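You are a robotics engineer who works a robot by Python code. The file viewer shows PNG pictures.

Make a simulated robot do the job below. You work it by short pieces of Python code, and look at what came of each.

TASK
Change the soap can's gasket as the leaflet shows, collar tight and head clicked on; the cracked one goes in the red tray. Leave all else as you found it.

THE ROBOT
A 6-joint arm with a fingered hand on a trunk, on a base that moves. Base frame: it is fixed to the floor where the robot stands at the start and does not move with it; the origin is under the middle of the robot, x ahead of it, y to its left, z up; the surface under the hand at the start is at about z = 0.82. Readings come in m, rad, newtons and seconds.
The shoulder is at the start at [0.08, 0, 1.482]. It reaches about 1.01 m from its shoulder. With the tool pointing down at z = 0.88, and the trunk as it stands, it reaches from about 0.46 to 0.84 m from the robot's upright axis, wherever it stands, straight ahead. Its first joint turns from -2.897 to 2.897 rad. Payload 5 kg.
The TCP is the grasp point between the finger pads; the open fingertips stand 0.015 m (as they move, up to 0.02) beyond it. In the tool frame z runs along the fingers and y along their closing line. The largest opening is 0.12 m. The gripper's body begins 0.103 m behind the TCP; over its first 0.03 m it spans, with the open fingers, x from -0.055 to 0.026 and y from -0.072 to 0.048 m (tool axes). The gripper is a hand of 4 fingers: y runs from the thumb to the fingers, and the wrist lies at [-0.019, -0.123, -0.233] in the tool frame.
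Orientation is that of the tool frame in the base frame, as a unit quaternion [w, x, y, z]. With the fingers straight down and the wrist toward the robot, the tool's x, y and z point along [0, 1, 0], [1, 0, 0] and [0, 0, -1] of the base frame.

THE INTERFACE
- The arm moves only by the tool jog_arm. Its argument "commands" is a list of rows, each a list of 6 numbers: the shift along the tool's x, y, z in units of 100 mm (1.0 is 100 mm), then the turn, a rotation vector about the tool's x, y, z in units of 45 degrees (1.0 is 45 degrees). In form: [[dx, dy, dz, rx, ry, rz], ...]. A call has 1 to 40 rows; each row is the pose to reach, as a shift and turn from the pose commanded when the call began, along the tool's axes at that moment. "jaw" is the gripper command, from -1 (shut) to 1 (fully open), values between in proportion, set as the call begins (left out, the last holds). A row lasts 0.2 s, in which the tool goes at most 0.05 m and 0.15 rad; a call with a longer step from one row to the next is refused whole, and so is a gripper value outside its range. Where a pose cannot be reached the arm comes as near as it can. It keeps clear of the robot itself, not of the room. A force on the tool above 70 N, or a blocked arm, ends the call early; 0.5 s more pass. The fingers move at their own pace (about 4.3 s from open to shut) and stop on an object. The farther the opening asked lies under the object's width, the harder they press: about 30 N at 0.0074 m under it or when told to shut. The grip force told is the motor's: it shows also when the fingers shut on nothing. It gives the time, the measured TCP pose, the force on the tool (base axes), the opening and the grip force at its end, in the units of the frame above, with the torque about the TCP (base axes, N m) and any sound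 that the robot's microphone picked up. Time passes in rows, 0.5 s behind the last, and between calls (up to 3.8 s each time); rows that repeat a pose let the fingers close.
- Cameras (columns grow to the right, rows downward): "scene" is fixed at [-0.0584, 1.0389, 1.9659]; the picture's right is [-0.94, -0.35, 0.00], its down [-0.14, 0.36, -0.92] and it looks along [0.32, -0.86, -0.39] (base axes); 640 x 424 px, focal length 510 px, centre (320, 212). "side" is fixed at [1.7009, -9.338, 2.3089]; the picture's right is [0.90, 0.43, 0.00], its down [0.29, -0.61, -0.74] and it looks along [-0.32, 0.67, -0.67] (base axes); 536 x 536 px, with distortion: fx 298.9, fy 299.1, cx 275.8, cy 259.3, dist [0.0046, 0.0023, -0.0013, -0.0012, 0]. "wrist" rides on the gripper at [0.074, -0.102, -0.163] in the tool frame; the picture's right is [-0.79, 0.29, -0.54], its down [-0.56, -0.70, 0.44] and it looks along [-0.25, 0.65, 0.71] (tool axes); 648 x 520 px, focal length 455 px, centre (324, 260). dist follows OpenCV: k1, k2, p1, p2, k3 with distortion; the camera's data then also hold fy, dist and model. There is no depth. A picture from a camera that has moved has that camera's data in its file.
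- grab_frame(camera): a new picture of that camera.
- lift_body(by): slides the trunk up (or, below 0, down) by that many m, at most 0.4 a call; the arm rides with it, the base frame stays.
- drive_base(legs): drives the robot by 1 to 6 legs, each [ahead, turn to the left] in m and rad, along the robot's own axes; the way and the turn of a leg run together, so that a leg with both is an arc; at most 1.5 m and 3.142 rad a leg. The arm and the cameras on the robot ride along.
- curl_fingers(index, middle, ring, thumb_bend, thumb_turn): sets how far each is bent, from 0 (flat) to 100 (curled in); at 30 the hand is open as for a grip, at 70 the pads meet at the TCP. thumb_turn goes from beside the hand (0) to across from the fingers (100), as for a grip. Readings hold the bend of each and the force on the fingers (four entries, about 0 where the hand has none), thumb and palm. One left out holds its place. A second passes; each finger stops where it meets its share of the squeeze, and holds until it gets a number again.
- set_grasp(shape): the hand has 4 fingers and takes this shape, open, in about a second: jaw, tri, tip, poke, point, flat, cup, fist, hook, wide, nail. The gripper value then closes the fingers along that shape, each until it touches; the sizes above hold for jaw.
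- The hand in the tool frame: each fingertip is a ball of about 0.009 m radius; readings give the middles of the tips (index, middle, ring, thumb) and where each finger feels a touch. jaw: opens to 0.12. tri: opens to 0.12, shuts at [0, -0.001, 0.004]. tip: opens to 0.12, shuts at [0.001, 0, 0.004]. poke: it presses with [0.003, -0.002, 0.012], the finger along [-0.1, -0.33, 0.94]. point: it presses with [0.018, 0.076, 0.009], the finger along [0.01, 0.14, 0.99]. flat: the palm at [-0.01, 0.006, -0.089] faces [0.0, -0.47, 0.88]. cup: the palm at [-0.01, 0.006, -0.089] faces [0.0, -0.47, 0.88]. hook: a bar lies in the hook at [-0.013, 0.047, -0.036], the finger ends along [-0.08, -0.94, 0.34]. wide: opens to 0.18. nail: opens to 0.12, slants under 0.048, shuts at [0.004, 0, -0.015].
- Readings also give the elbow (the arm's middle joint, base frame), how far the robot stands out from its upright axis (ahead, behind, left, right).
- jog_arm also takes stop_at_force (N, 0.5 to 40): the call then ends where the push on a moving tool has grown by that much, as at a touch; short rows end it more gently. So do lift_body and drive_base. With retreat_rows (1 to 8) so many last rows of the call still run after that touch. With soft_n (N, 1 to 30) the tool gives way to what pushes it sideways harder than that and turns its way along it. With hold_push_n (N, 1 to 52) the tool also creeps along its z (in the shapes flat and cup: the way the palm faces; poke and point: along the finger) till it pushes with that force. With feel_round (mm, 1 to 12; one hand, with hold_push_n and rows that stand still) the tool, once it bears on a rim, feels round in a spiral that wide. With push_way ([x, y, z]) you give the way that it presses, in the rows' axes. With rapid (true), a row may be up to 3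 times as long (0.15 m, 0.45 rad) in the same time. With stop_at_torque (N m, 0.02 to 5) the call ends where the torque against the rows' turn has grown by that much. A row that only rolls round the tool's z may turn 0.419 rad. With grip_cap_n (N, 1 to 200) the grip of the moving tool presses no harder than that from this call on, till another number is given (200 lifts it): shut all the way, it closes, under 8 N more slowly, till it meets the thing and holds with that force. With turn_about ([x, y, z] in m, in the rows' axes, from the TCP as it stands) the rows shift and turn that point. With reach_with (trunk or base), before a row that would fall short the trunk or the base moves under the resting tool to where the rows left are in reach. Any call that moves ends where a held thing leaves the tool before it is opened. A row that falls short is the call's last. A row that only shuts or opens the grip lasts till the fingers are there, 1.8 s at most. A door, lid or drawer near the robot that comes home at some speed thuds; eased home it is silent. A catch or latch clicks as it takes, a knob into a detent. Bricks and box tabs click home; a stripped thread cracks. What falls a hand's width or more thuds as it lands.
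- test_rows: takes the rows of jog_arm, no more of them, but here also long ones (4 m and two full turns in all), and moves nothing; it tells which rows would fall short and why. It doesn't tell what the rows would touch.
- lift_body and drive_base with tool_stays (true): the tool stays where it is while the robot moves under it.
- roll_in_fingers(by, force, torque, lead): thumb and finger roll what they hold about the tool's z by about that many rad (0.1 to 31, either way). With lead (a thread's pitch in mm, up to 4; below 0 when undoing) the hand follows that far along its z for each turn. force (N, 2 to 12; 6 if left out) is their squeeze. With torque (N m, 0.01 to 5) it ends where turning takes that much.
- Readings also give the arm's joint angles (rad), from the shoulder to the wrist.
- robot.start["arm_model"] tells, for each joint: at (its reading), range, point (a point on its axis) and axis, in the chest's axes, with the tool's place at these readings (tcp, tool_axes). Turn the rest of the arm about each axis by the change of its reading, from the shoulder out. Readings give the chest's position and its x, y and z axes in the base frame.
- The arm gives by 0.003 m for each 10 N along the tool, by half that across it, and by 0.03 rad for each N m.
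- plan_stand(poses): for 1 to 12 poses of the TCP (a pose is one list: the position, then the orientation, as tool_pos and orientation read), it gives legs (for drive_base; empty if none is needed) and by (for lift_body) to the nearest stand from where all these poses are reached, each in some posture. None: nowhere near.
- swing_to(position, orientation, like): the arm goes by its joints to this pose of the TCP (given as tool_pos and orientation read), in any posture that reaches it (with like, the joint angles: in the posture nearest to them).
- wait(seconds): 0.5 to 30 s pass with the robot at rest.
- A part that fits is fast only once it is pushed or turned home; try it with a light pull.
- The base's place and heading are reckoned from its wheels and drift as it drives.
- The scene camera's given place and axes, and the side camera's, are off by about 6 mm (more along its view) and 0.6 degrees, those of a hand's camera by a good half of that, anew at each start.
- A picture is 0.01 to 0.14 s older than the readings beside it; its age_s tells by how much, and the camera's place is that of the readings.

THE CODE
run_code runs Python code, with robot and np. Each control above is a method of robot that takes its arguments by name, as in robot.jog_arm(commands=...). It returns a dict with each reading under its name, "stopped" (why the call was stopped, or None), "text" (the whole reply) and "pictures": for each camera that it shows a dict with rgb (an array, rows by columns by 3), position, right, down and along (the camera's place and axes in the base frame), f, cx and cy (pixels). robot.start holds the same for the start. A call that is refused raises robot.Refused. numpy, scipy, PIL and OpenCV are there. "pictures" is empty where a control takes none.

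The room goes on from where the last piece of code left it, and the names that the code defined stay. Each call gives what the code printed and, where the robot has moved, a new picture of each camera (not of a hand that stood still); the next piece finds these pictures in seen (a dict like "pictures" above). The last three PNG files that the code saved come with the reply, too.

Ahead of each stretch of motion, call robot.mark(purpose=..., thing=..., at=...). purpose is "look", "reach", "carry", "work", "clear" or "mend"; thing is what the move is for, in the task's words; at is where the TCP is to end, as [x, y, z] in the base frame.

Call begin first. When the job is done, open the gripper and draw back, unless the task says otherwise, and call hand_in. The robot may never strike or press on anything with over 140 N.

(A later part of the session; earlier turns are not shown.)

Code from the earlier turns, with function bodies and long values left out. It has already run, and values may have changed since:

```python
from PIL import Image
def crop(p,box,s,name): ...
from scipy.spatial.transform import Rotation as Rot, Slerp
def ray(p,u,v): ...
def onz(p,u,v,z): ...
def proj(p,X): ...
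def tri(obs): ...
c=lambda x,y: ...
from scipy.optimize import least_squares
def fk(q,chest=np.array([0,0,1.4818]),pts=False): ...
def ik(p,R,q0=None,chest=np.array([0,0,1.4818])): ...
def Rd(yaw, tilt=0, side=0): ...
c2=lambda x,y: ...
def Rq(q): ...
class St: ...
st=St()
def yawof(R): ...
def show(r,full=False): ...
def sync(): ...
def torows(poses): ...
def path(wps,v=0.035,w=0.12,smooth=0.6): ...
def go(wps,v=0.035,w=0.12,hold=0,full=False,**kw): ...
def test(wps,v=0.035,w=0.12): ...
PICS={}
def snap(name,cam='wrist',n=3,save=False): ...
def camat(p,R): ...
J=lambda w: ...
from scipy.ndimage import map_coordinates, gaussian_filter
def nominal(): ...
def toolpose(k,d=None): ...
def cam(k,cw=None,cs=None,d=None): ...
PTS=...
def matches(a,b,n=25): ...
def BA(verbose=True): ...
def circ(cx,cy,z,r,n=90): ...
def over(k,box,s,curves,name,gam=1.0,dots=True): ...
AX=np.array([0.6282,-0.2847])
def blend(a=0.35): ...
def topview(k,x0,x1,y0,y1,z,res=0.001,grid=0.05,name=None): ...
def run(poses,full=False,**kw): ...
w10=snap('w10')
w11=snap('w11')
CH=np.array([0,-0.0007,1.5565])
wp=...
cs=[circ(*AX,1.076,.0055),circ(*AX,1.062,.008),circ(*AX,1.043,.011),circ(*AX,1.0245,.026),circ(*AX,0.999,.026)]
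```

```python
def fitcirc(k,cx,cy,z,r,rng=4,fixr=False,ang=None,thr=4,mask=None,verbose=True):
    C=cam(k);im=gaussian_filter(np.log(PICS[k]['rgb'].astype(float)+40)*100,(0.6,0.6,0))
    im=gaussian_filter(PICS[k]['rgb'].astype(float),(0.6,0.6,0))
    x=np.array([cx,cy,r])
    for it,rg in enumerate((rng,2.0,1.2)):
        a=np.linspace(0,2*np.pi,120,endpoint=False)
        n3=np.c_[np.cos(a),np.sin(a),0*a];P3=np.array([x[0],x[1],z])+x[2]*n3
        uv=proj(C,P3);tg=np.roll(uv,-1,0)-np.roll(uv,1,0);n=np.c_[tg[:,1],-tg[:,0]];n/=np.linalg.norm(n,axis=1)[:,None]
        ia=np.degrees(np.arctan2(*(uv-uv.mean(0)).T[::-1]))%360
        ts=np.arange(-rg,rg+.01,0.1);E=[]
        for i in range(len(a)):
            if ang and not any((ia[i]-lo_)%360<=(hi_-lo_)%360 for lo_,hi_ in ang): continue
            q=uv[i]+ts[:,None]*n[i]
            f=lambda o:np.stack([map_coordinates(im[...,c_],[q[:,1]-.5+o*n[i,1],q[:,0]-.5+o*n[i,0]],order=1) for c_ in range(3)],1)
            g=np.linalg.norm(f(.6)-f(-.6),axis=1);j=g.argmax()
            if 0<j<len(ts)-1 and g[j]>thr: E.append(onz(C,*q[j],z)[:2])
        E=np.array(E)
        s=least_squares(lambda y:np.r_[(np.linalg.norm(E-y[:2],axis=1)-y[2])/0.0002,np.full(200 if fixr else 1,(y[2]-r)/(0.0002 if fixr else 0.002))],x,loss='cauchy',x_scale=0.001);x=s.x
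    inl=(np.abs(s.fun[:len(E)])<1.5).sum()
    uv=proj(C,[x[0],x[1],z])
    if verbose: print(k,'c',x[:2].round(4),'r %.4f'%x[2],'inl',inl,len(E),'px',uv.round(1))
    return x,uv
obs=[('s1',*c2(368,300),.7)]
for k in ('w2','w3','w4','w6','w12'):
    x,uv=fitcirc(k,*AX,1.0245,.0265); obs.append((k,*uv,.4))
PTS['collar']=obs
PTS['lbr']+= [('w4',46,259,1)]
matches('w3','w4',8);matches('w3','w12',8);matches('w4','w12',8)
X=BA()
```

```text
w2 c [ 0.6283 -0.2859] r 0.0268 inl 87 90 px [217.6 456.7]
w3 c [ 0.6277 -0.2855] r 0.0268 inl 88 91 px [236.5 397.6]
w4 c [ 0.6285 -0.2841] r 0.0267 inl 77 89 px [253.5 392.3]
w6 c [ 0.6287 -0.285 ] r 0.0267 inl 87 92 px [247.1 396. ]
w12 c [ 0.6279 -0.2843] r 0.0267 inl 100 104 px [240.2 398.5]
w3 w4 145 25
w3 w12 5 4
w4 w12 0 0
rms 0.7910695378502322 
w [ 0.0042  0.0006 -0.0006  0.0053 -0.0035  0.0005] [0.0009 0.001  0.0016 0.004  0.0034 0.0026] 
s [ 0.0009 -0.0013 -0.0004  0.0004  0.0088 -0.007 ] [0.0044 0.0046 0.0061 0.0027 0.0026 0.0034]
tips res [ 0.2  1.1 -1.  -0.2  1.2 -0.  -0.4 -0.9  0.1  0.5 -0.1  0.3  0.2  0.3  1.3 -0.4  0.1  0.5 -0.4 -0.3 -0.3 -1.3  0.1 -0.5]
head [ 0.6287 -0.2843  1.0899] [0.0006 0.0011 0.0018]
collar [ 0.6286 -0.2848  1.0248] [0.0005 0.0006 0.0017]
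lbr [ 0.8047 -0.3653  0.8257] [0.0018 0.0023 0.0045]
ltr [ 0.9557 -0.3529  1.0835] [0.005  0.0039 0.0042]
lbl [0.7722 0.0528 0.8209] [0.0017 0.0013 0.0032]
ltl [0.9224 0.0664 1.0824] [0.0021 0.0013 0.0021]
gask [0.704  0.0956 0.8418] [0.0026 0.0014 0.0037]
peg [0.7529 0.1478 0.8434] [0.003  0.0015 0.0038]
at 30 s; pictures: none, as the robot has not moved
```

```python
AX=np.array([0.6286,-0.2848])
robot.mark(purpose='reach',thing="collar",at=[*AX,1.016])
r=go([([*AX,1.016],Rd(-128))],v=0.025,jaw=J(0.066)); blend()
w13=snap('w13'); fitcirc('w13',*AX,1.0248,.0267)
r=run([(np.array([*AX,1.016]),Rd(-128))]*4,jaw=-1,grip_cap_n=30,full=True)
w14=snap('w14')
robot.mark(purpose='work',thing="collar",at=[*AX,1.0162])
r=run([(np.array([*AX,1.016+0.003*a/360]),Rd(-128+a)) for a in (2,5,9,14,20,25)],stop_at_torque=1.2,full=True)
w15=snap('w15'); s15=snap('s15','scene')
def canview(ks,name):
    Image.fromarray(np.hstack([topview(k,0.55,0.71,-0.38,-0.19,0.979,0.0004,grid=0.02) for k in ks])).save(name)
canview(['w12','w14','w15'],'a.png')
```

```text
t 31.6 stopped None pos [0.6298, -0.2865, 1.0161] yaw -128.1 z [ 0.0019 -0.0007 -1.    ] F [0.7, -0.1, 0.0] M [0.0, -0.01, 0.01] open 0.0664 grip 0.0 [0.0, 0.0, 0.0, 0.0, 0.0, 0.0]
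    joints allow a turn about the tool's z of : [0.349, -3.491]
   cmd err mm [ 1.2 -1.7  0.1] deg [-0.0373 -0.1084 -0.0662]
w13 c [ 0.6287 -0.2846] r 0.0266 inl 63 65 px [328.2 353.2]
time: 32.9
tool_pos: [0.629, -0.2851, 1.0156]
orientation: [0.0, 0.946, -0.325, 0.0]
ft_force: [0.1, 0.5, -1.4]
mean force: [-0.12, 0.0, 0.04]
moment: [-0.02, -0.01, -0.01]
opening: 0.0473
finger_force: 30.2
shape: tri
bend: [56.0, 56.0, 96.0, 53.0, 100.0]
finger forces: [8.1, 8.7, 0.0, 0.0, 17.3, 0.0]
fingertips: [[0.0127, 0.031, 0.0041], [-0.0112, 0.031, 0.004], [-0.0327, -0.0079, -0.0678], [-0.0001, -0.0338, 0.0035]]
touch: [[0.0088, 0.0253, 0.0042], [-0.0103, 0.0249, 0.0041], -, [0.0013, -0.0269, 0.0027]]
joint angles: [0.281, 0.702, 0.0, 0.92, -0.618, -1.836, 1.85]
elbow: [0.3593, -0.0798, 1.2704]
joints allow a turn about the tool's z of: [0.349, -3.491]
trunk travel left (down, up): [-0.835, 0.005]
robot x, y, heading: [-0.0006, -0.0011, -0.002]
stands out: [0.779, 0.296, 0.338, 0.348]
chest position: [0.0004, -0.0007, 1.5565]
chest axes: [[1.0, 0.0, -0.0003], [0.0, 1.0, 0.0], [0.0003, 0.0, 1.0]]
   cmd err mm [ 0.4 -0.3 -0.4] deg [0.     0.     0.0795]
time: 34.5
tool_pos: [0.6291, -0.2847, 1.016]
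orientation: [-0.001, 0.994, -0.112, -0.001]
ft_force: [0.1, 0.7, -0.5]
moment: [0.03, -0.03, -0.03]
opening: 0.0427
finger_force: 30.1
shape: tri
bend: [56.0, 56.0, 100.0, 55.0, 100.0]
finger forces: [12.2, 13.8, 0.0, 0.0, 28.3, 0.0]
fingertips: [[0.0126, 0.0298, 0.0032], [-0.0121, 0.0307, 0.0035], [-0.0329, -0.0049, -0.0782], [0.0016, -0.0341, 0.0031]]
touch: [[0.0087, 0.0244, 0.0037], [-0.0103, 0.0252, 0.0038], -, [0.001, -0.0277, 0.0023]]
joint angles: [0.281, 0.532, 0.0, 1.223, -0.648, -1.686, 1.414]
elbow: [0.3095, -0.0663, 1.2259]
joints allow a turn about the tool's z of: [0.873, -3.142]
trunk travel left (down, up): [-0.835, 0.005]
robot x, y, heading: [-0.0006, -0.0011, -0.002]
stands out: [0.746, 0.296, 0.338, 0.357]
chest position: [-0.0003, -0.0007, 1.5565]
chest axes: [[1.0, 0.0, 0.0002], [0.0, 1.0, 0.0], [-0.0002, 0.0, 1.0]]
   cmd err mm [ 0.5     0.1    -0.2083] deg [0.1268 0.1009 0.1425]
at 34 s; pictures: scene, wrist, side, a.png
```

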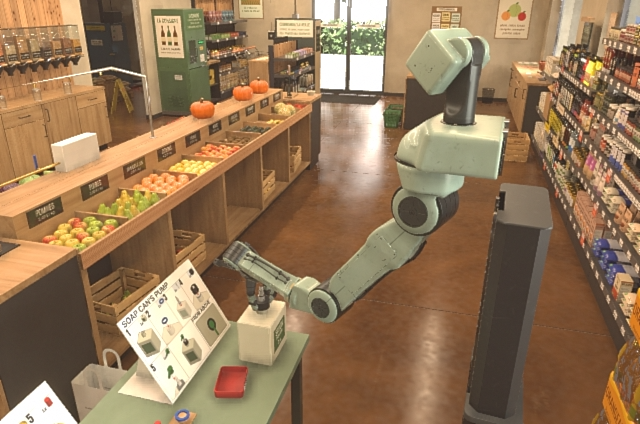

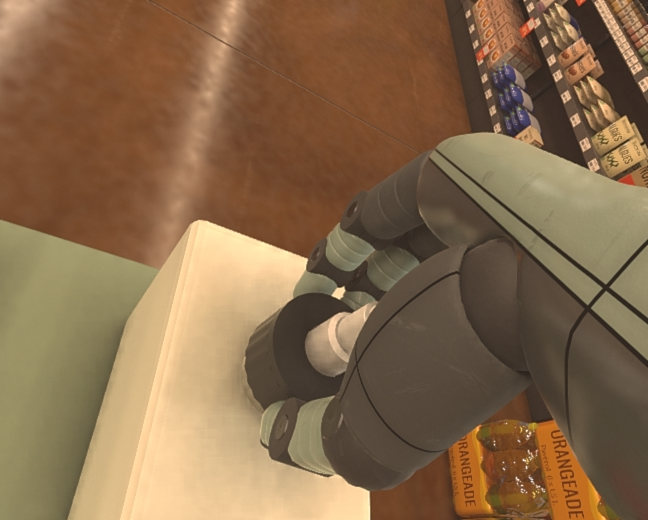

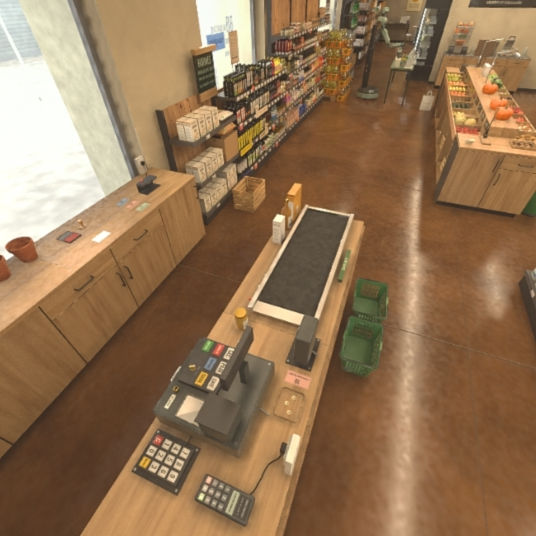

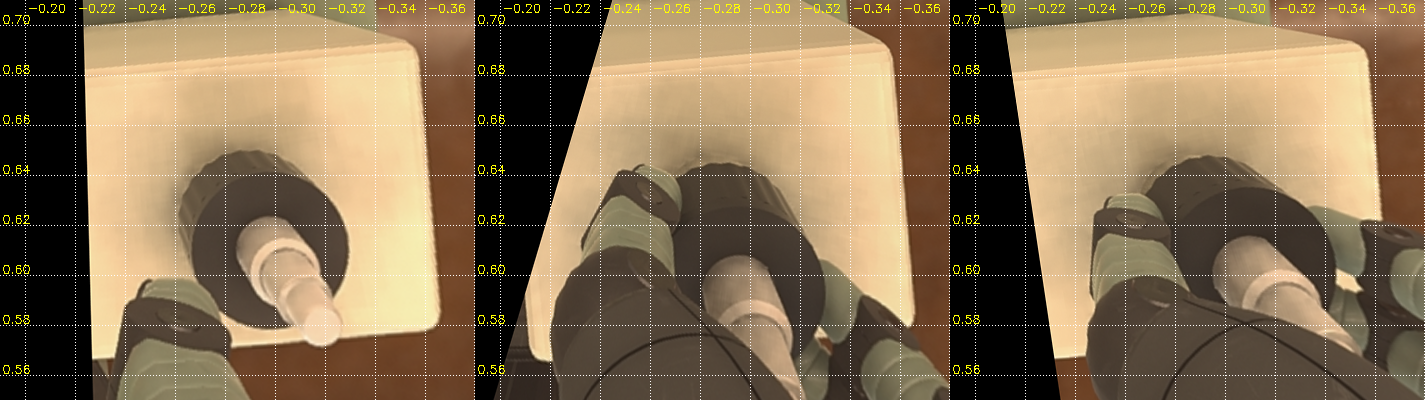

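```python
def turnrows(y0,y1,z0,z1,step=16,c=None):
    c=AX if c is None else c
    n=int(np.ceil(abs(y1-y0)/step+1.4));wt=np.ones(n);wt[0]=wt[-1]=.45
    if n>3: wt[1]=wt[-2]=.85
    s=np.cumsum(wt)/wt.sum()
    return [(np.array([*c,z0+(z1-z0)*t]),Rd(y0+(y1-y0)*t)) for t in s]
robot.mark(purpose='work',thing="collar",at=[*AX,1.0178])
r=run(turnrows(-103,60,st.p[2],1.0178)+[(np.array([*AX,1.0178]),Rd(60))],stop_at_torque=0.8,full=True)
w16=snap('w16'); s16=snap('s16','scene')
for z in (1.0248,1.0265): fitcirc('w16',*AX,z,.0267)
canview(['w12','w16'],'a.png')
Image.fromarray(np.hstack([PICS[k]['rgb'][270:430,225:385] for k in ('w14','w15','w16')])).resize((1680,560),Image.BICUBIC).save('b.png')
```

```text
time: 37.2
tool_pos: [0.6287, -0.2831, 1.0179]
orientation: [0.005, 0.257, 0.966, 0.0]
ft_force: [-1.9, 4.4, 1.3]
moment: [0.01, 0.08, -0.05]
opening: 0.0417
finger_force: 30.2
shape: tri
bend: [55.0, 56.0, 100.0, 55.0, 100.0]
finger forces: [14.3, 14.4, 0.0, 0.0, 26.5, 0.1]
fingertips: [[0.0107, 0.0311, 0.0049], [-0.0125, 0.0303, 0.0047], [-0.0329, -0.0049, -0.0782], [0.0016, -0.0341, 0.0031]]
touch: [[0.0082, 0.0256, 0.0047], [-0.01, 0.0242, 0.0043], -, [0.0022, -0.0263, 0.0033]]
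joint angles: [0.672, 0.735, 0.0, 0.86, 0.648, -1.677, -1.682]
elbow: [0.3154, -0.1881, 1.2777]
joints allow a turn about the tool's z of: [3.665, -0.349]
trunk travel left (down, up): [-0.835, 0.005]
robot x, y, heading: [-0.0007, -0.0011, -0.002]
stands out: [0.697, 0.296, 0.338, 0.467]
chest position: [-0.001, -0.0006, 1.5567]
chest axes: [[1.0, -0.0001, 0.0004], [0.0001, 1.0, -0.0002], [-0.0004, 0.0002, 1.0]]
   cmd err mm [0.1 1.7 0.1] deg [-0.1484 -0.5537  0.2036]
w16 c [ 0.6288 -0.2847] r 0.0272 inl 13 19 px [324.8 355.6]
w16 c [ 0.6294 -0.2825] r 0.0268 inl 54 59 px [327.4 349.4]
at 37 s; pictures: scene, wrist, side, a.png, b.png
```

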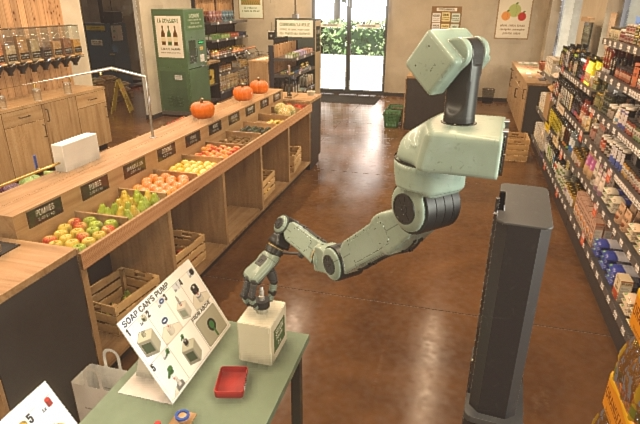

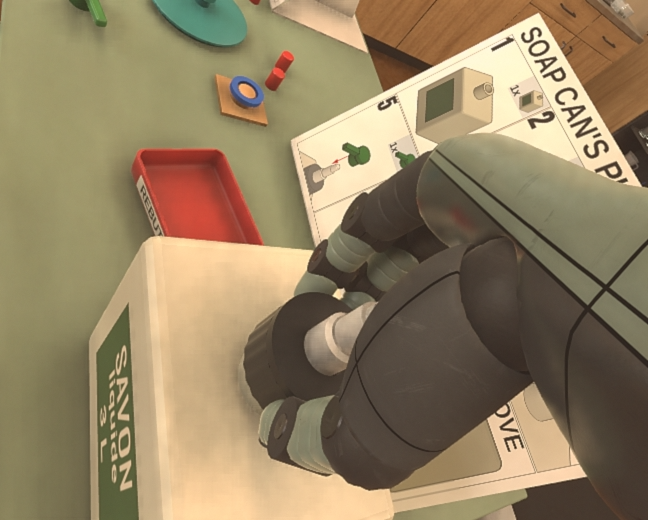

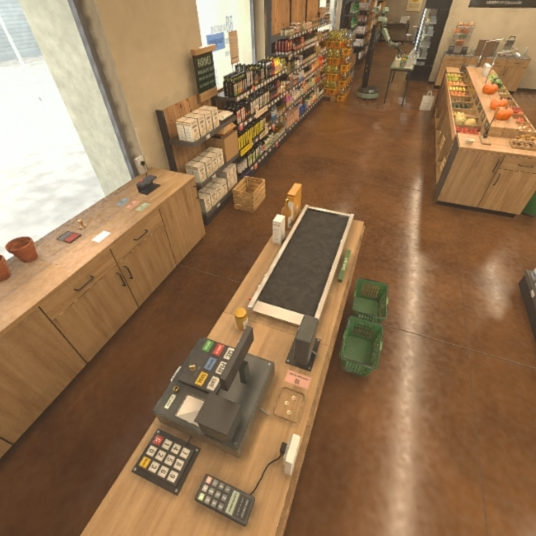

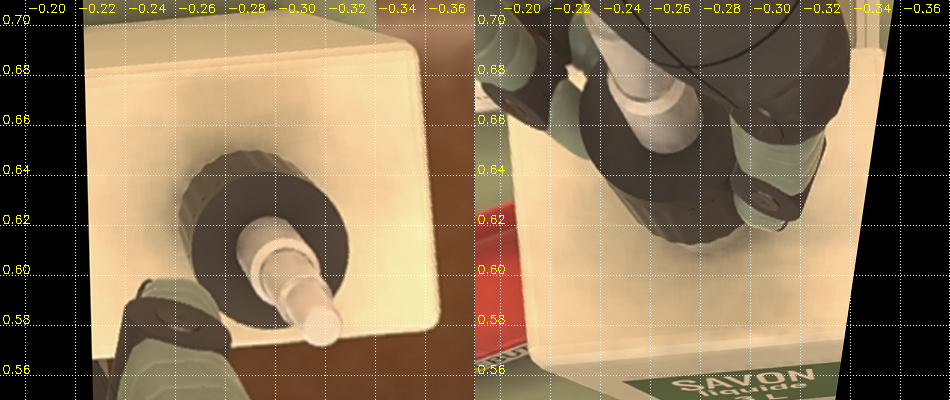

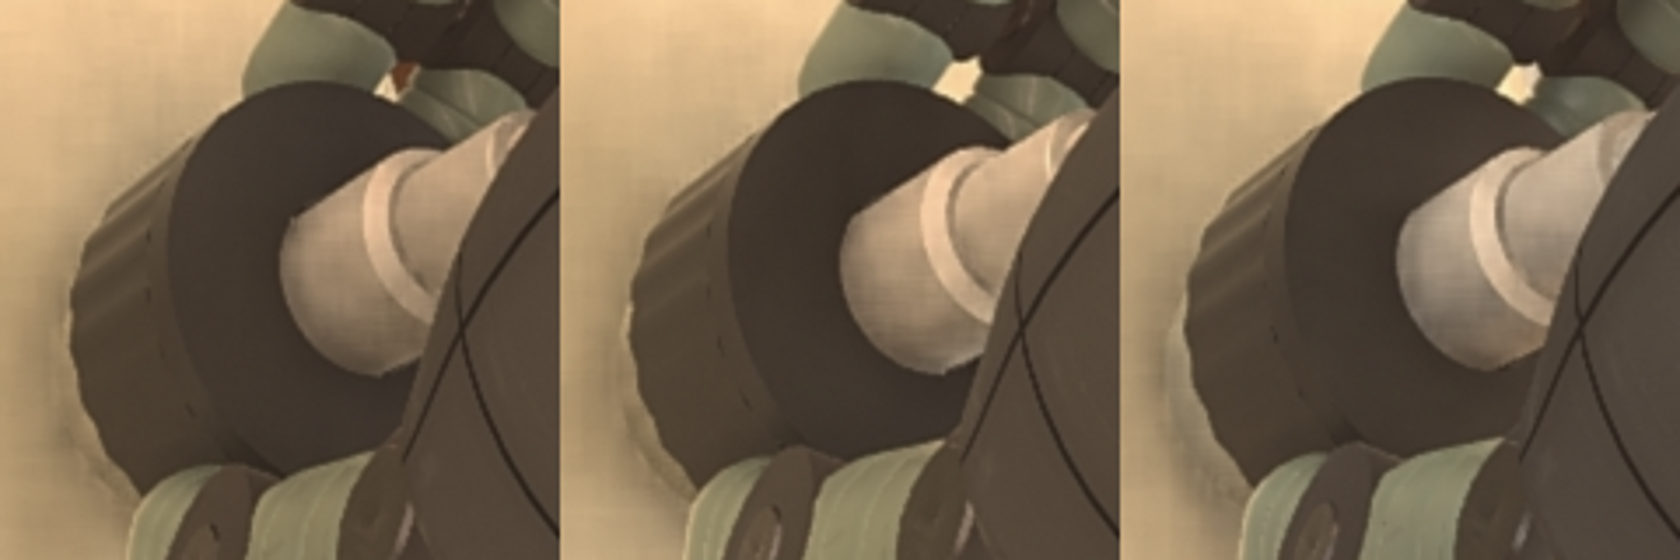

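```python
AX=np.array([0.6285,-0.2841])
robot.mark(purpose='work',thing="collar",at=[*AX,1.026])
r=run([(np.array([*AX,1.0178+dz]),Rd(60)) for dz in (.0015,.003,.0045,.006,.008)],stop_at_force=5)
w17=snap('w17')
```

```text
t 38.5 stopped stopped in row 4: the force on the tool changed by as much as was asked; the commanded pose now lies on the row's line, as far along as the tool got pos [0.6286, -0.2828, 1.018] yaw 60.2 z [ 0.0097 -0.0026 -0.9999] F [-4.0, 1.2, -0.6] M [-0.02, 0.06, -0.01] open 0.0414 grip 30.4 [13.7, 13.9, 0.0, 0.0, 28.0, 0.0]
    touch : [[0.0079, 0.025, 0.0053], [-0.0098, 0.0242, 0.0042], None, [0.0022, -0.0276, 0.0032]]
    joints allow a turn about the tool's z of : [3.665, -0.349]
    stopped in row 4 : the force on the tool changed by as much as was asked; the commanded pose now lies on the row's line, as far along as the tool got
   cmd err mm [ 0.06  1.58 -0.7 ] deg [-0.1484 -0.5537  0.2036]
at 38 s; pictures: scene, wrist, side
```

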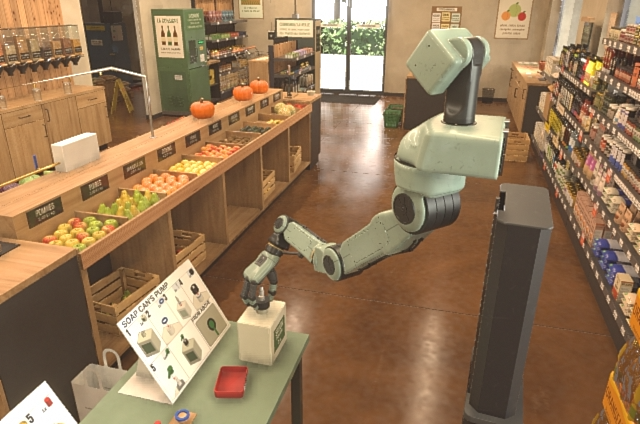

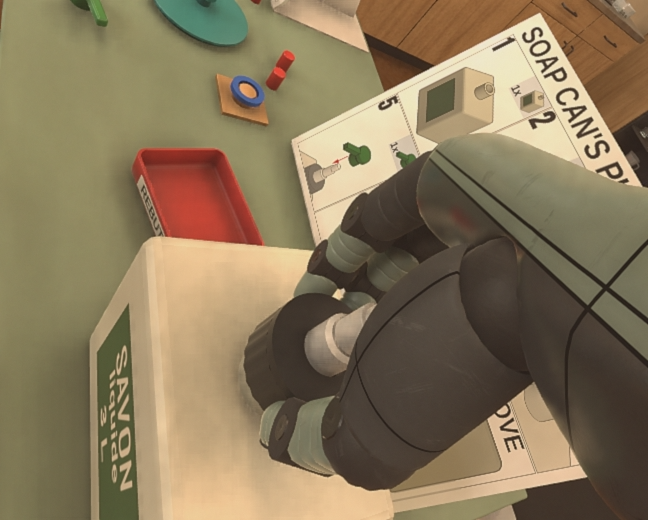

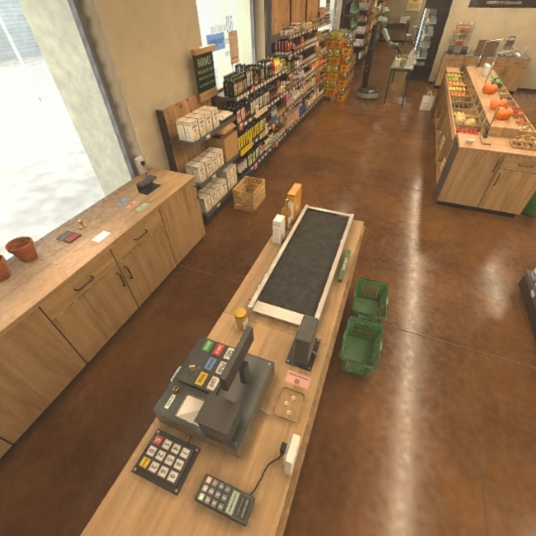

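```python
robot.mark(purpose='work',thing="collar",at=[*AX,1.0215])
r=run([(np.array([*AX,1.018]),Rd(60))],jaw=J(0.064))
w18=snap('w18'); fitcirc('w18',*AX,1.0265,.0267)
r=run(turnrows(60,-128,1.018,1.018,step=21))
w19=snap('w19'); fitcirc('w19',*AX,1.0265,.0267)
r=run([(st.p,st.R)]*2,jaw=-1,grip_cap_n=20)
ps=turnrows(-128,60,1.0185,1.0215)
r=run(ps+[ps[-1]]*2,stop_at_torque=0.8,full=True)
w20=snap('w20')
Image.fromarray(np.hstack([PICS[k]['rgb'][270:430,225:385] for k in ('w13','w19','w20')])).resize((1680,560),Image.BICUBIC).save('b.png')
```

```text
t 40.3 stopped None pos [0.6296, -0.2842, 1.017] yaw 60.2 z [ 0.003   0.0034 -1.    ] F [-0.8, -0.7, 1.1] M [0.0, 0.02, -0.01] open 0.0643 grip 0.0 [0.1, 0.0, 0.1, 0.0, 0.0, 0.0]
    joints allow a turn about the tool's z of : [3.665, -0.349]
   cmd err mm [ 1.1 -0.1 -1. ] deg [ 0.1918 -0.1701  0.2036]
w18 c [ 0.6292 -0.2837] r 0.0268 inl 55 58 px [326.8 349.5]
t 43.4 stopped None pos [0.6307, -0.2845, 1.0161] yaw -127.9 z [ 0.0051  0.0025 -1.    ] F [-0.1, 0.2, -0.6] M [0.01, 0.01, -0.01] open 0.0642 grip 0.0 [0.0, 0.0, 0.0, 0.1, 0.0, 0.1]
    joints allow a turn about the tool's z of : [0.349, -3.491]
   cmd err mm [ 2.2 -0.4 -1.9] deg [ 0.142  -0.2912  0.0795]
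w19 c [ 0.6278 -0.2848] r 0.0268 inl 70 70 px [329.4 348.6]
t 45.1 stopped None pos [0.6306, -0.2846, 1.016] yaw -127.8 z [ 0.0013  0.0038 -1.    ] F [-1.7, -0.5, 0.4] M [-0.03, 0.03, -0.03] open 0.0438 grip 19.4 [9.6, 9.1, 0.0, 0.0, 17.4, 0.0]
    mean force : [-0.47, -0.51, -0.01]
    touch : [[0.0101, 0.0248, 0.0047], [-0.0092, 0.0259, 0.0056], None, [-0.0007, -0.0261, 0.0028]]
    joints allow a turn about the tool's z of : [0.349, -3.491]
   cmd err mm [ 2.1 -0.5 -2. ] deg [ 0.2167 -0.0746  0.1879]
time: 48.9
tool_pos: [0.6289, -0.2838, 1.0197]
orientation: [0.001, 0.259, 0.966, 0.0]
ft_force: [-4.7, 1.1, -2.5]
mean force: [-2.83, 0.77, -2.78]
moment: [-0.04, 0.03, -0.06]
opening: 0.0432
finger_force: 19.8
shape: tri
bend: [55.0, 55.0, 100.0, 55.0, 100.0]
finger forces: [9.7, 8.4, 0.0, 0.1, 19.6, 0.1]
fingertips: [[0.0123, 0.0291, 0.0052], [-0.0114, 0.0308, 0.0047], [-0.0331, -0.0052, -0.0778], [0.0006, -0.0343, 0.003]]
touch: [[0.01, 0.024, 0.0048], [-0.0092, 0.0248, 0.0044], -, [0.0001, -0.0269, 0.0035]]
joint angles: [0.67, 0.74, 0.0, 0.86, 0.644, -1.682, -1.674]
elbow: [0.3178, -0.1891, 1.2825]
joints allow a turn about the tool's z of: [3.665, -0.349]
trunk travel left (down, up): [-0.835, 0.005]
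robot x, y, heading: [-0.0006, -0.0011, -0.002]
stands out: [0.698, 0.296, 0.338, 0.467]
chest position: [-0.0004, 0.0008, 1.5553]
chest axes: [[1.0, 0.0, 0.0002], [0.0, 1.0, 0.0002], [-0.0002, -0.0002, 1.0]]
   cmd err mm [ 0.4  0.3 -1.8] deg [-0.0297 -0.1107 -0.0178]
at 49 s; pictures: scene, wrist, side, b.png
```

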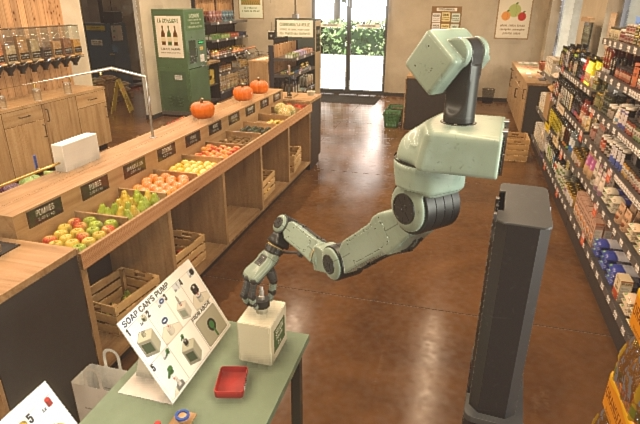

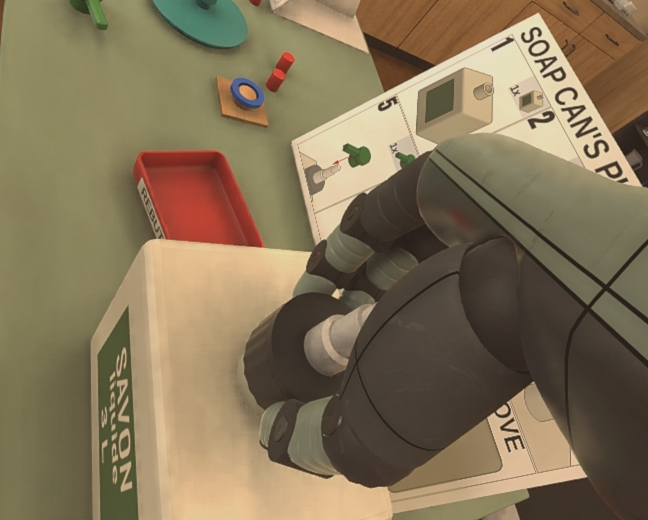

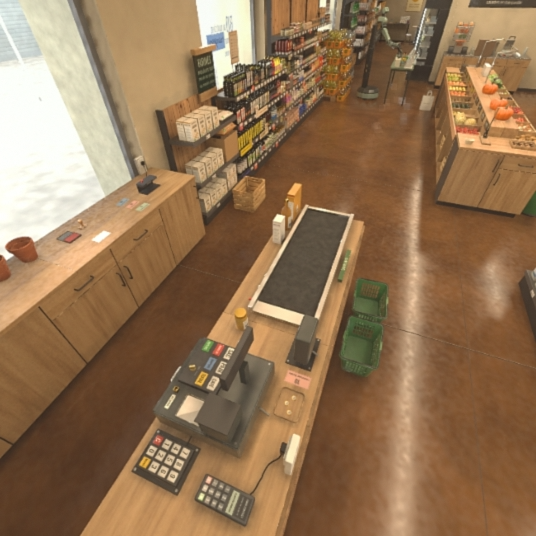

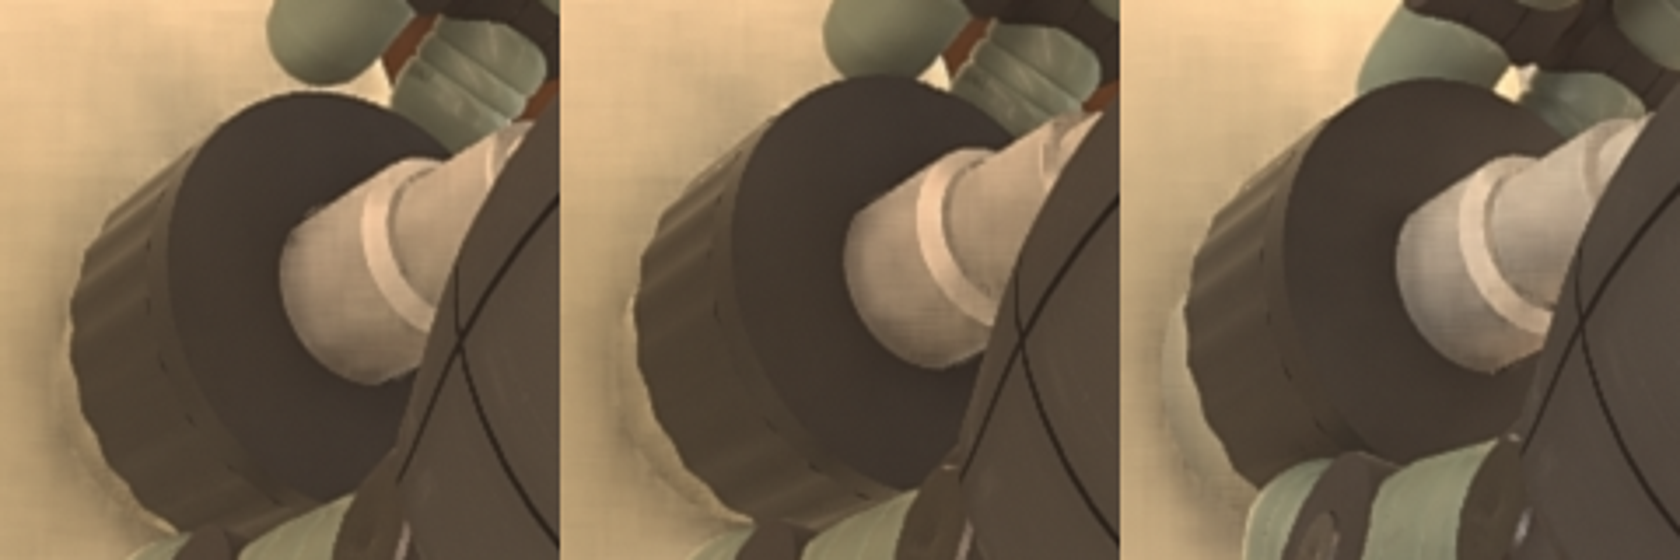

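```python
st.p=st.p+[0.0009,-0.0002,-0.001]
robot.mark(purpose='work',thing="collar",at=[*AX,1.0235])
r=run([(np.array([*AX,1.0195]),Rd(60))],jaw=J(0.064))
r=run(turnrows(60,-128,1.0195,1.0195,step=21))
w21=snap('w21'); fitcirc('w21',*AX,1.0285,.0267)
r=run([(st.p,st.R)]*2,jaw=-1,grip_cap_n=20)
ps=turnrows(-128,60,1.020,1.0235)
r=run(ps+[ps[-1]]*2,stop_at_torque=0.8,full=True)
w22=snap('w22')
Image.fromarray(np.hstack([PICS[k]['rgb'][270:430,225:385] for k in ('w20','w21','w22')])).resize((1680,560),Image.BICUBIC).save('b.png')
```

```text
t 49.6 stopped None pos [0.6284, -0.2832, 1.0199] yaw 60.0 z [ 0.  0. -1.] F [-0.3, -0.5, 0.5] M [-0.02, -0.02, 0.0] open 0.0484 grip 0.1 [0.2, 0.2, 0.1, 0.0, 0.6, 0.1]
    touch : [None, None, None, [-0.0007, -0.0286, 0.004]]
    joints allow a turn about the tool's z of : [3.665, -0.349]
   cmd err mm [-0.1  0.9  0.4] deg [ 0.      0.     -0.0178]
t 53.2 stopped None pos [0.6279, -0.2829, 1.0209] yaw -127.9 z [ 0.0019 -0.0006 -1.    ] F [0.6, 0.6, -0.9] M [0.02, 0.0, 0.01] open 0.0641 grip 0.0 [0.1, 0.0, 0.0, 0.0, 0.0, 0.1]
    joints allow a turn about the tool's z of : [0.349, -3.665]
   cmd err mm [-0.6  1.2  1.4] deg [-0.0373 -0.1083  0.0795]
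w21 c [ 0.6284 -0.2858] r 0.0268 inl 68 71 px [324.3 345.9]
t 55.1 stopped None pos [0.627, -0.2838, 1.0193] yaw -127.8 z [ 0.0019 -0.0006 -1.    ] F [0.6, -1.5, -0.4] M [-0.02, 0.02, 0.03] open 0.0445 grip 20.1 [10.1, 8.4, 0.1, 0.0, 18.6, 0.0]
    mean force : [-0.37, -0.28, 0.02]
    touch : [[0.0097, 0.0254, 0.0046], [-0.0101, 0.0243, 0.004], None, [-0.0001, -0.0255, 0.0022]]
    joints allow a turn about the tool's z of : [0.349, -3.665]
   cmd err mm [-1.5  0.3 -0.2] deg [-0.0373 -0.1084  0.1879]
time: 58.5
tool_pos: [0.6297, -0.2838, 1.0223]
orientation: [0.001, 0.254, 0.967, 0.0]
ft_force: [2.8, -1.7, -3.6]
mean force: [2.14, -1.83, -4.58]
moment: [-0.03, 0.04, -0.04]
opening: 0.044
finger_force: 20.0
shape: tri
bend: [55.0, 56.0, 100.0, 55.0, 100.0]
finger forces: [9.4, 9.3, 0.1, 0.0, 19.6, 0.0]
fingertips: [[0.0113, 0.0316, 0.0058], [-0.0121, 0.0302, 0.0039], [-0.0327, -0.0048, -0.0776], [-0.0008, -0.0327, 0.0036]]
touch: [[0.0093, 0.0251, 0.0046], [-0.0104, 0.0242, 0.0037], -, [-0.0001, -0.0273, 0.0033]]
joint angles: [0.67, 0.738, 0.0, 0.873, 0.642, -1.695, -1.676]
elbow: [0.3198, -0.1856, 1.28]
joints allow a turn about the tool's z of: [3.665, -0.349]
trunk travel left (down, up): [-0.835, 0.005]
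robot x, y, heading: [-0.0006, -0.0011, -0.002]
stands out: [0.698, 0.296, 0.338, 0.468]
chest position: [0.0017, -0.0017, 1.5551]
chest axes: [[1.0, 0.0001, -0.001], [-0.0001, 1.0, 0.0006], [0.001, -0.0006, 1.0]]
   cmd err mm [ 1.2  0.3 -1.2] deg [-0.0297 -0.1107  0.5654]
at 59 s; pictures: scene, wrist, side, b.png
```

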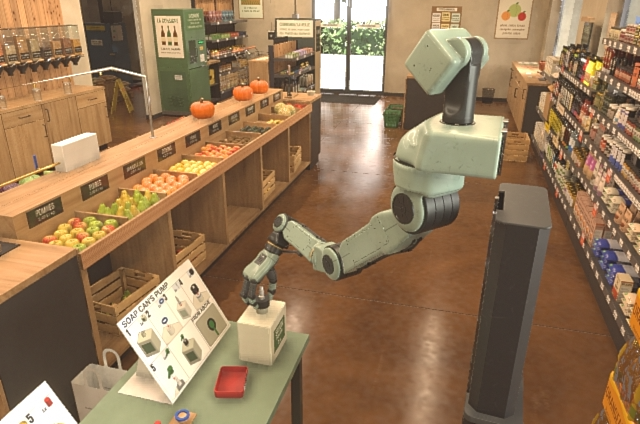

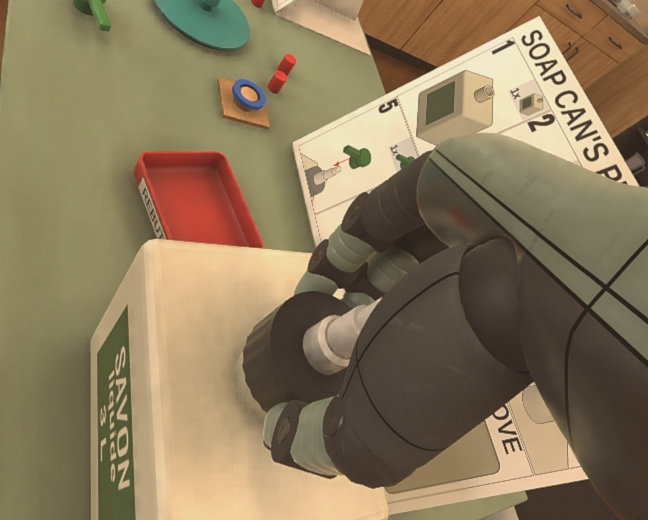

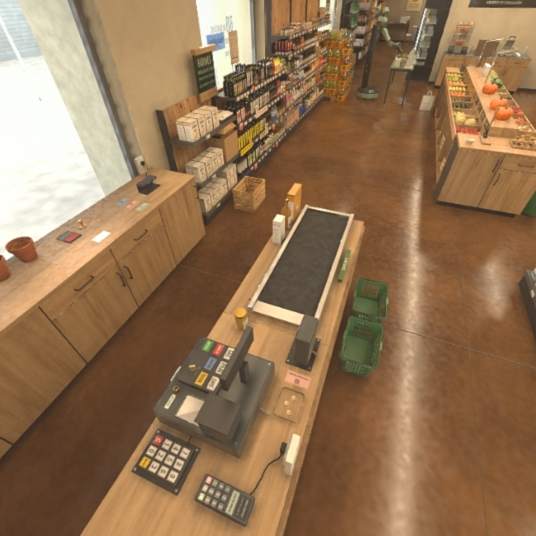

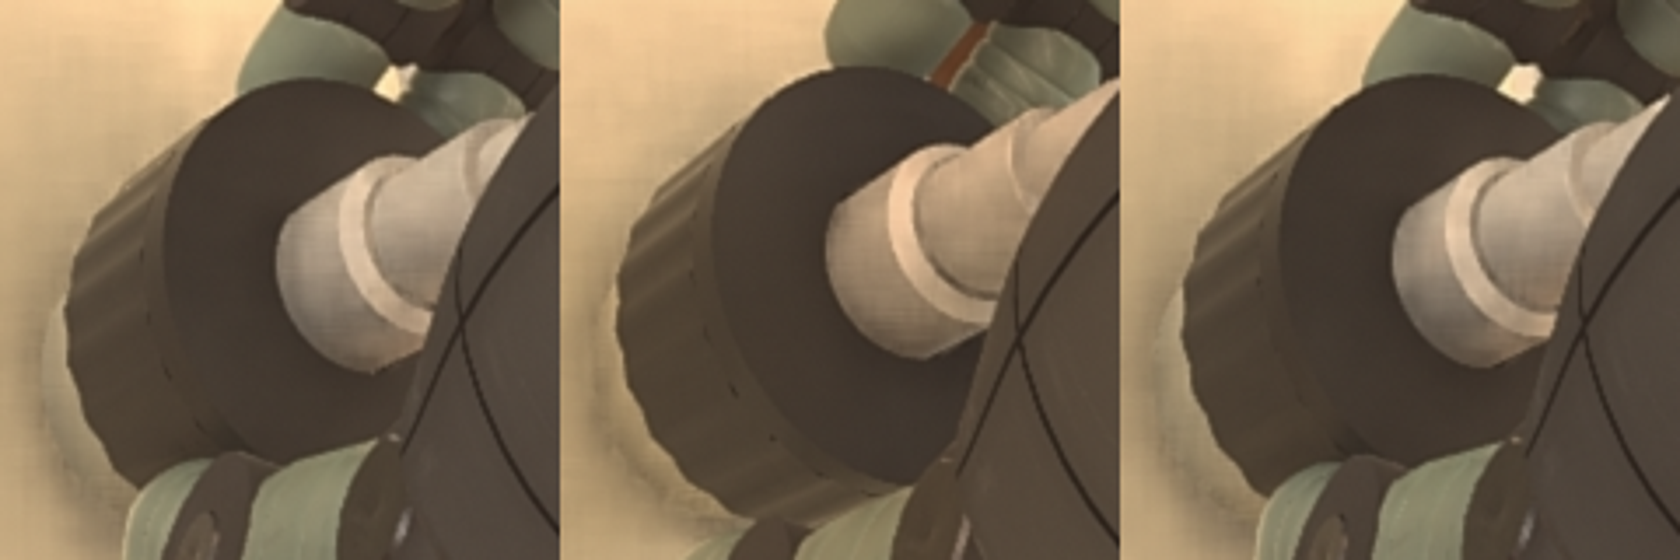

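```python
st.p=st.p+[-0.0004,0.0003,0.0003]
robot.mark(purpose='work',thing="collar",at=[*AX,1.0255])
r=run([(st.p,st.R)],jaw=J(0.062))
r=run(turnrows(60,-128,1.023,1.0215,step=21))
w23=snap('w23'); fitcirc('w23',*AX,1.0305,.0267)
r=run([(st.p,st.R)]*2,jaw=-1,grip_cap_n=20)
ps=turnrows(-128,60,1.022,1.0255)
r=run(ps+[ps[-1]]*2,stop_at_torque=0.8,full=True)
w24=snap('w24')
Image.fromarray(np.hstack([PICS[k]['rgb'][270:430,225:385] for k in ('w22','w23','w24')])).resize((1680,560),Image.BICUBIC).save('b.png')
```

```text
t 60.5 stopped None pos [0.628, -0.2843, 1.0224] yaw 60.6 z [ 0.0019 -0.0005 -1.    ] F [-1.3, -0.4, -0.8] M [0.0, 0.02, 0.01] open 0.062 grip 0.1 [0.0, 0.1, 0.0, 0.0, 0.0, 0.1]
    mean force : [1.01, -0.25, -1.02]
    joints allow a turn about the tool's z of : [3.665, -0.349]
   cmd err mm [-0.1 -0.5 -1.4] deg [-0.0297 -0.1107  0.5654]
t 63.6 stopped None pos [0.6278, -0.2847, 1.0215] yaw -127.9 z [ 0.0019 -0.0006 -1.    ] F [0.7, 0.7, 0.1] M [0.0, -0.01, 0.02] open 0.062 grip 0.0 [0.1, 0.0, 0.0, 0.0, 0.0, 0.0]
    joints allow a turn about the tool's z of : [0.349, -3.665]
   cmd err mm [-0.7 -0.6  0. ] deg [-0.0373 -0.1083  0.0795]
w23 c [ 0.6276 -0.2853] r 0.0267 inl 67 70 px [327.2 348. ]
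t 65.3 stopped None pos [0.6278, -0.285, 1.021] yaw -127.6 z [-0.0006  0.0044 -1.    ] F [-0.2, -1.0, 0.4] M [-0.02, 0.04, 0.02] open 0.0456 grip 19.8 [9.3, 9.6, 0.0, 0.1, 18.6, 0.0]
    mean force : [-0.4, -0.6, -0.17]
    touch : [[0.0101, 0.0255, 0.005], [-0.0102, 0.0248, 0.005], None, [0.0009, -0.0271, 0.0029]]
    joints allow a turn about the tool's z of : [0.349, -3.665]
   cmd err mm [-0.7 -0.9 -0.5] deg [0.2539 0.0337 0.4418]
time: 68.7
tool_pos: [0.6294, -0.2837, 1.0267]
orientation: [0.0, 0.257, 0.966, 0.0]
ft_force: [-0.5, 0.0, 0.0]
mean force: [-0.47, -0.32, -0.69]
moment: [-0.02, 0.0, 0.0]
opening: 0.0448
finger_force: 19.7
shape: tri
bend: [55.0, 56.0, 100.0, 55.0, 100.0]
finger forces: [9.4, 9.5, 0.0, 0.0, 19.1, 0.0]
fingertips: [[0.0119, 0.0306, 0.0052], [-0.0118, 0.0318, 0.0044], [-0.0333, -0.006, -0.0782], [0.0002, -0.0346, 0.003]]
touch: [[0.01, 0.0252, 0.0039], [-0.0097, 0.0248, 0.0052], -, [0.0026, -0.0275, 0.0022]]
joint angles: [0.67, 0.74, 0.0, 0.88, 0.644, -1.7, -1.66]
elbow: [0.3161, -0.1885, 1.2818]
joints allow a turn about the tool's z of: [3.665, -0.349]
trunk travel left (down, up): [-0.835, 0.005]
robot x, y, heading: [-0.0006, -0.0011, -0.002]
stands out: [0.698, 0.296, 0.338, 0.467]
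chest position: [0.0001, 0.0002, 1.556]
chest axes: [[1.0, 0.0001, 0.0], [-0.0001, 1.0, -0.0001], [0.0, 0.0001, 1.0]]
   cmd err mm [0.9 0.4 1.2] deg [0.     0.     0.2036]
at 69 s; pictures: scene, wrist, side, b.png
```

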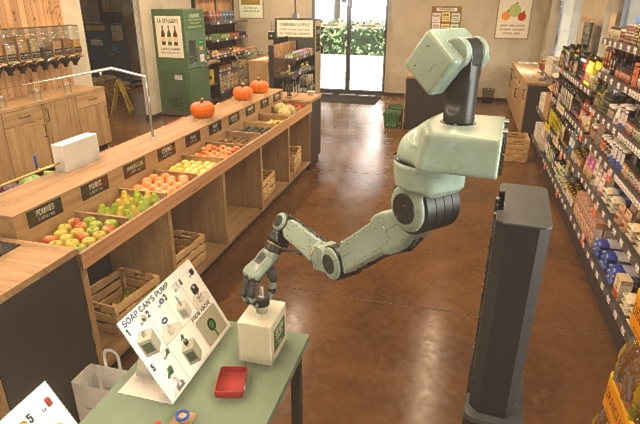

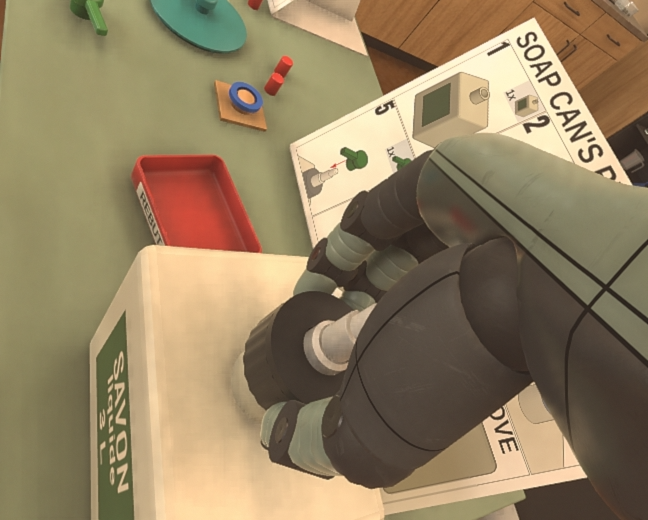

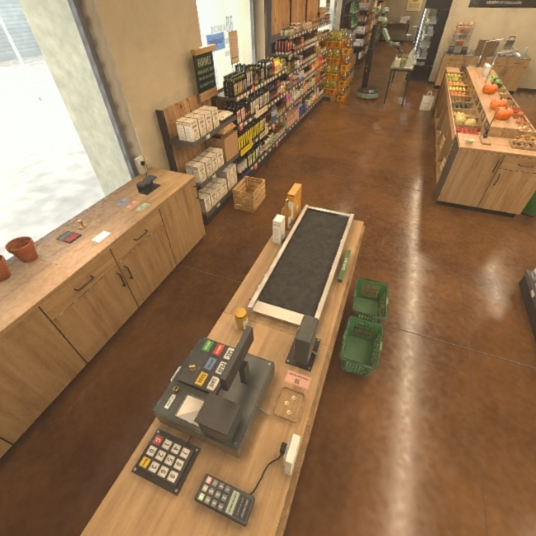

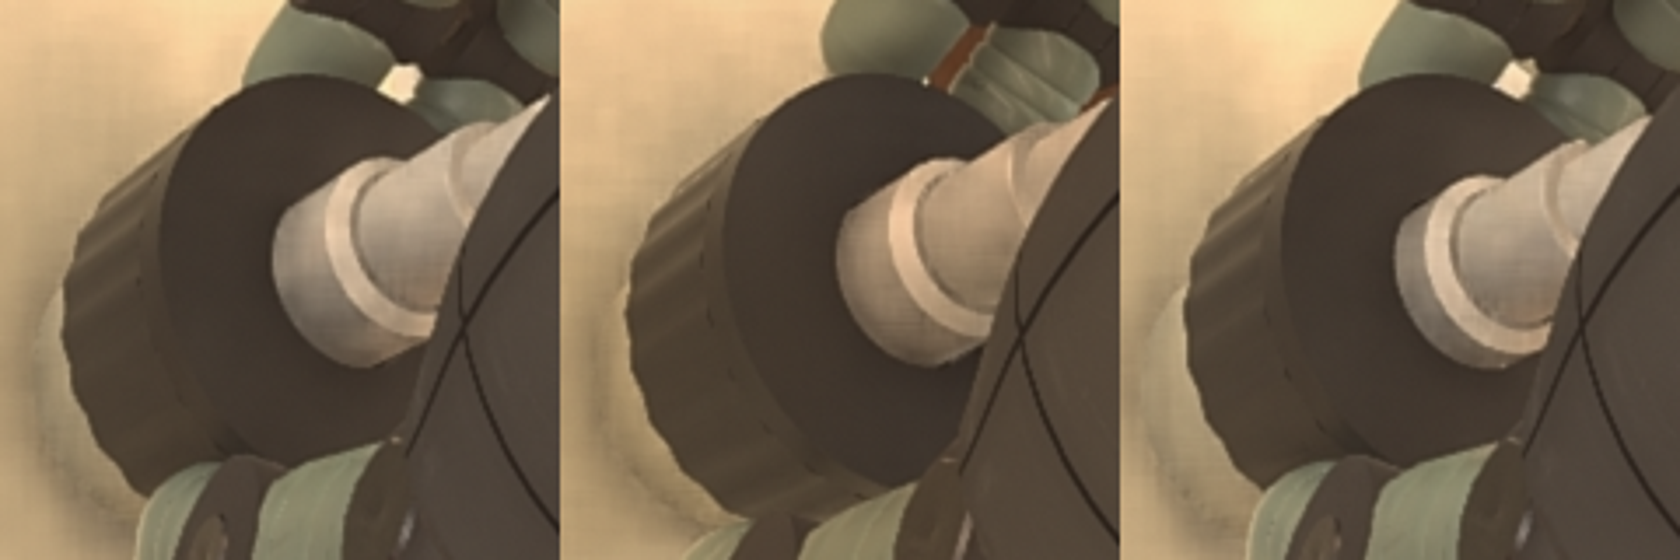

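```python
COLLAR_OFF=dict(p=st.p.copy(),R=st.R.copy(),r=st.r)
robot.mark(purpose='carry',thing="collar",at=[0.54,-0.13,0.838])
r=run([(np.array([*AX,1.0255+dz]),Rd(60)) for dz in (.003,.008,.013,.018,.023,.028)],stop_at_force=5)
w25=snap('w25'); s25=snap('s25','scene',5)
crop(w25,(190,270,400,450),5,'a.png'); crop(s25,(235,270,295,330),15,'b.png')
```

```text
t 70.4 stopped None pos [0.6303, -0.2833, 1.0541] yaw 60.1 z [ 0.  0. -1.] F [0.6, -0.9, -0.6] M [-0.01, -0.01, -0.01] open 0.0448 grip 20.1 [9.4, 9.4, 0.0, 0.1, 19.1, 0.0]
    touch : [[0.0094, 0.0252, 0.0044], [-0.0097, 0.0235, 0.0046], None, [0.0021, -0.0268, 0.0025]]
    joints allow a turn about the tool's z of : [3.84, -0.524]
   cmd err mm [1.8 0.8 0.6] deg [0.     0.     0.0929]
at 70 s; pictures: scene, wrist, side, a.png, b.png
```

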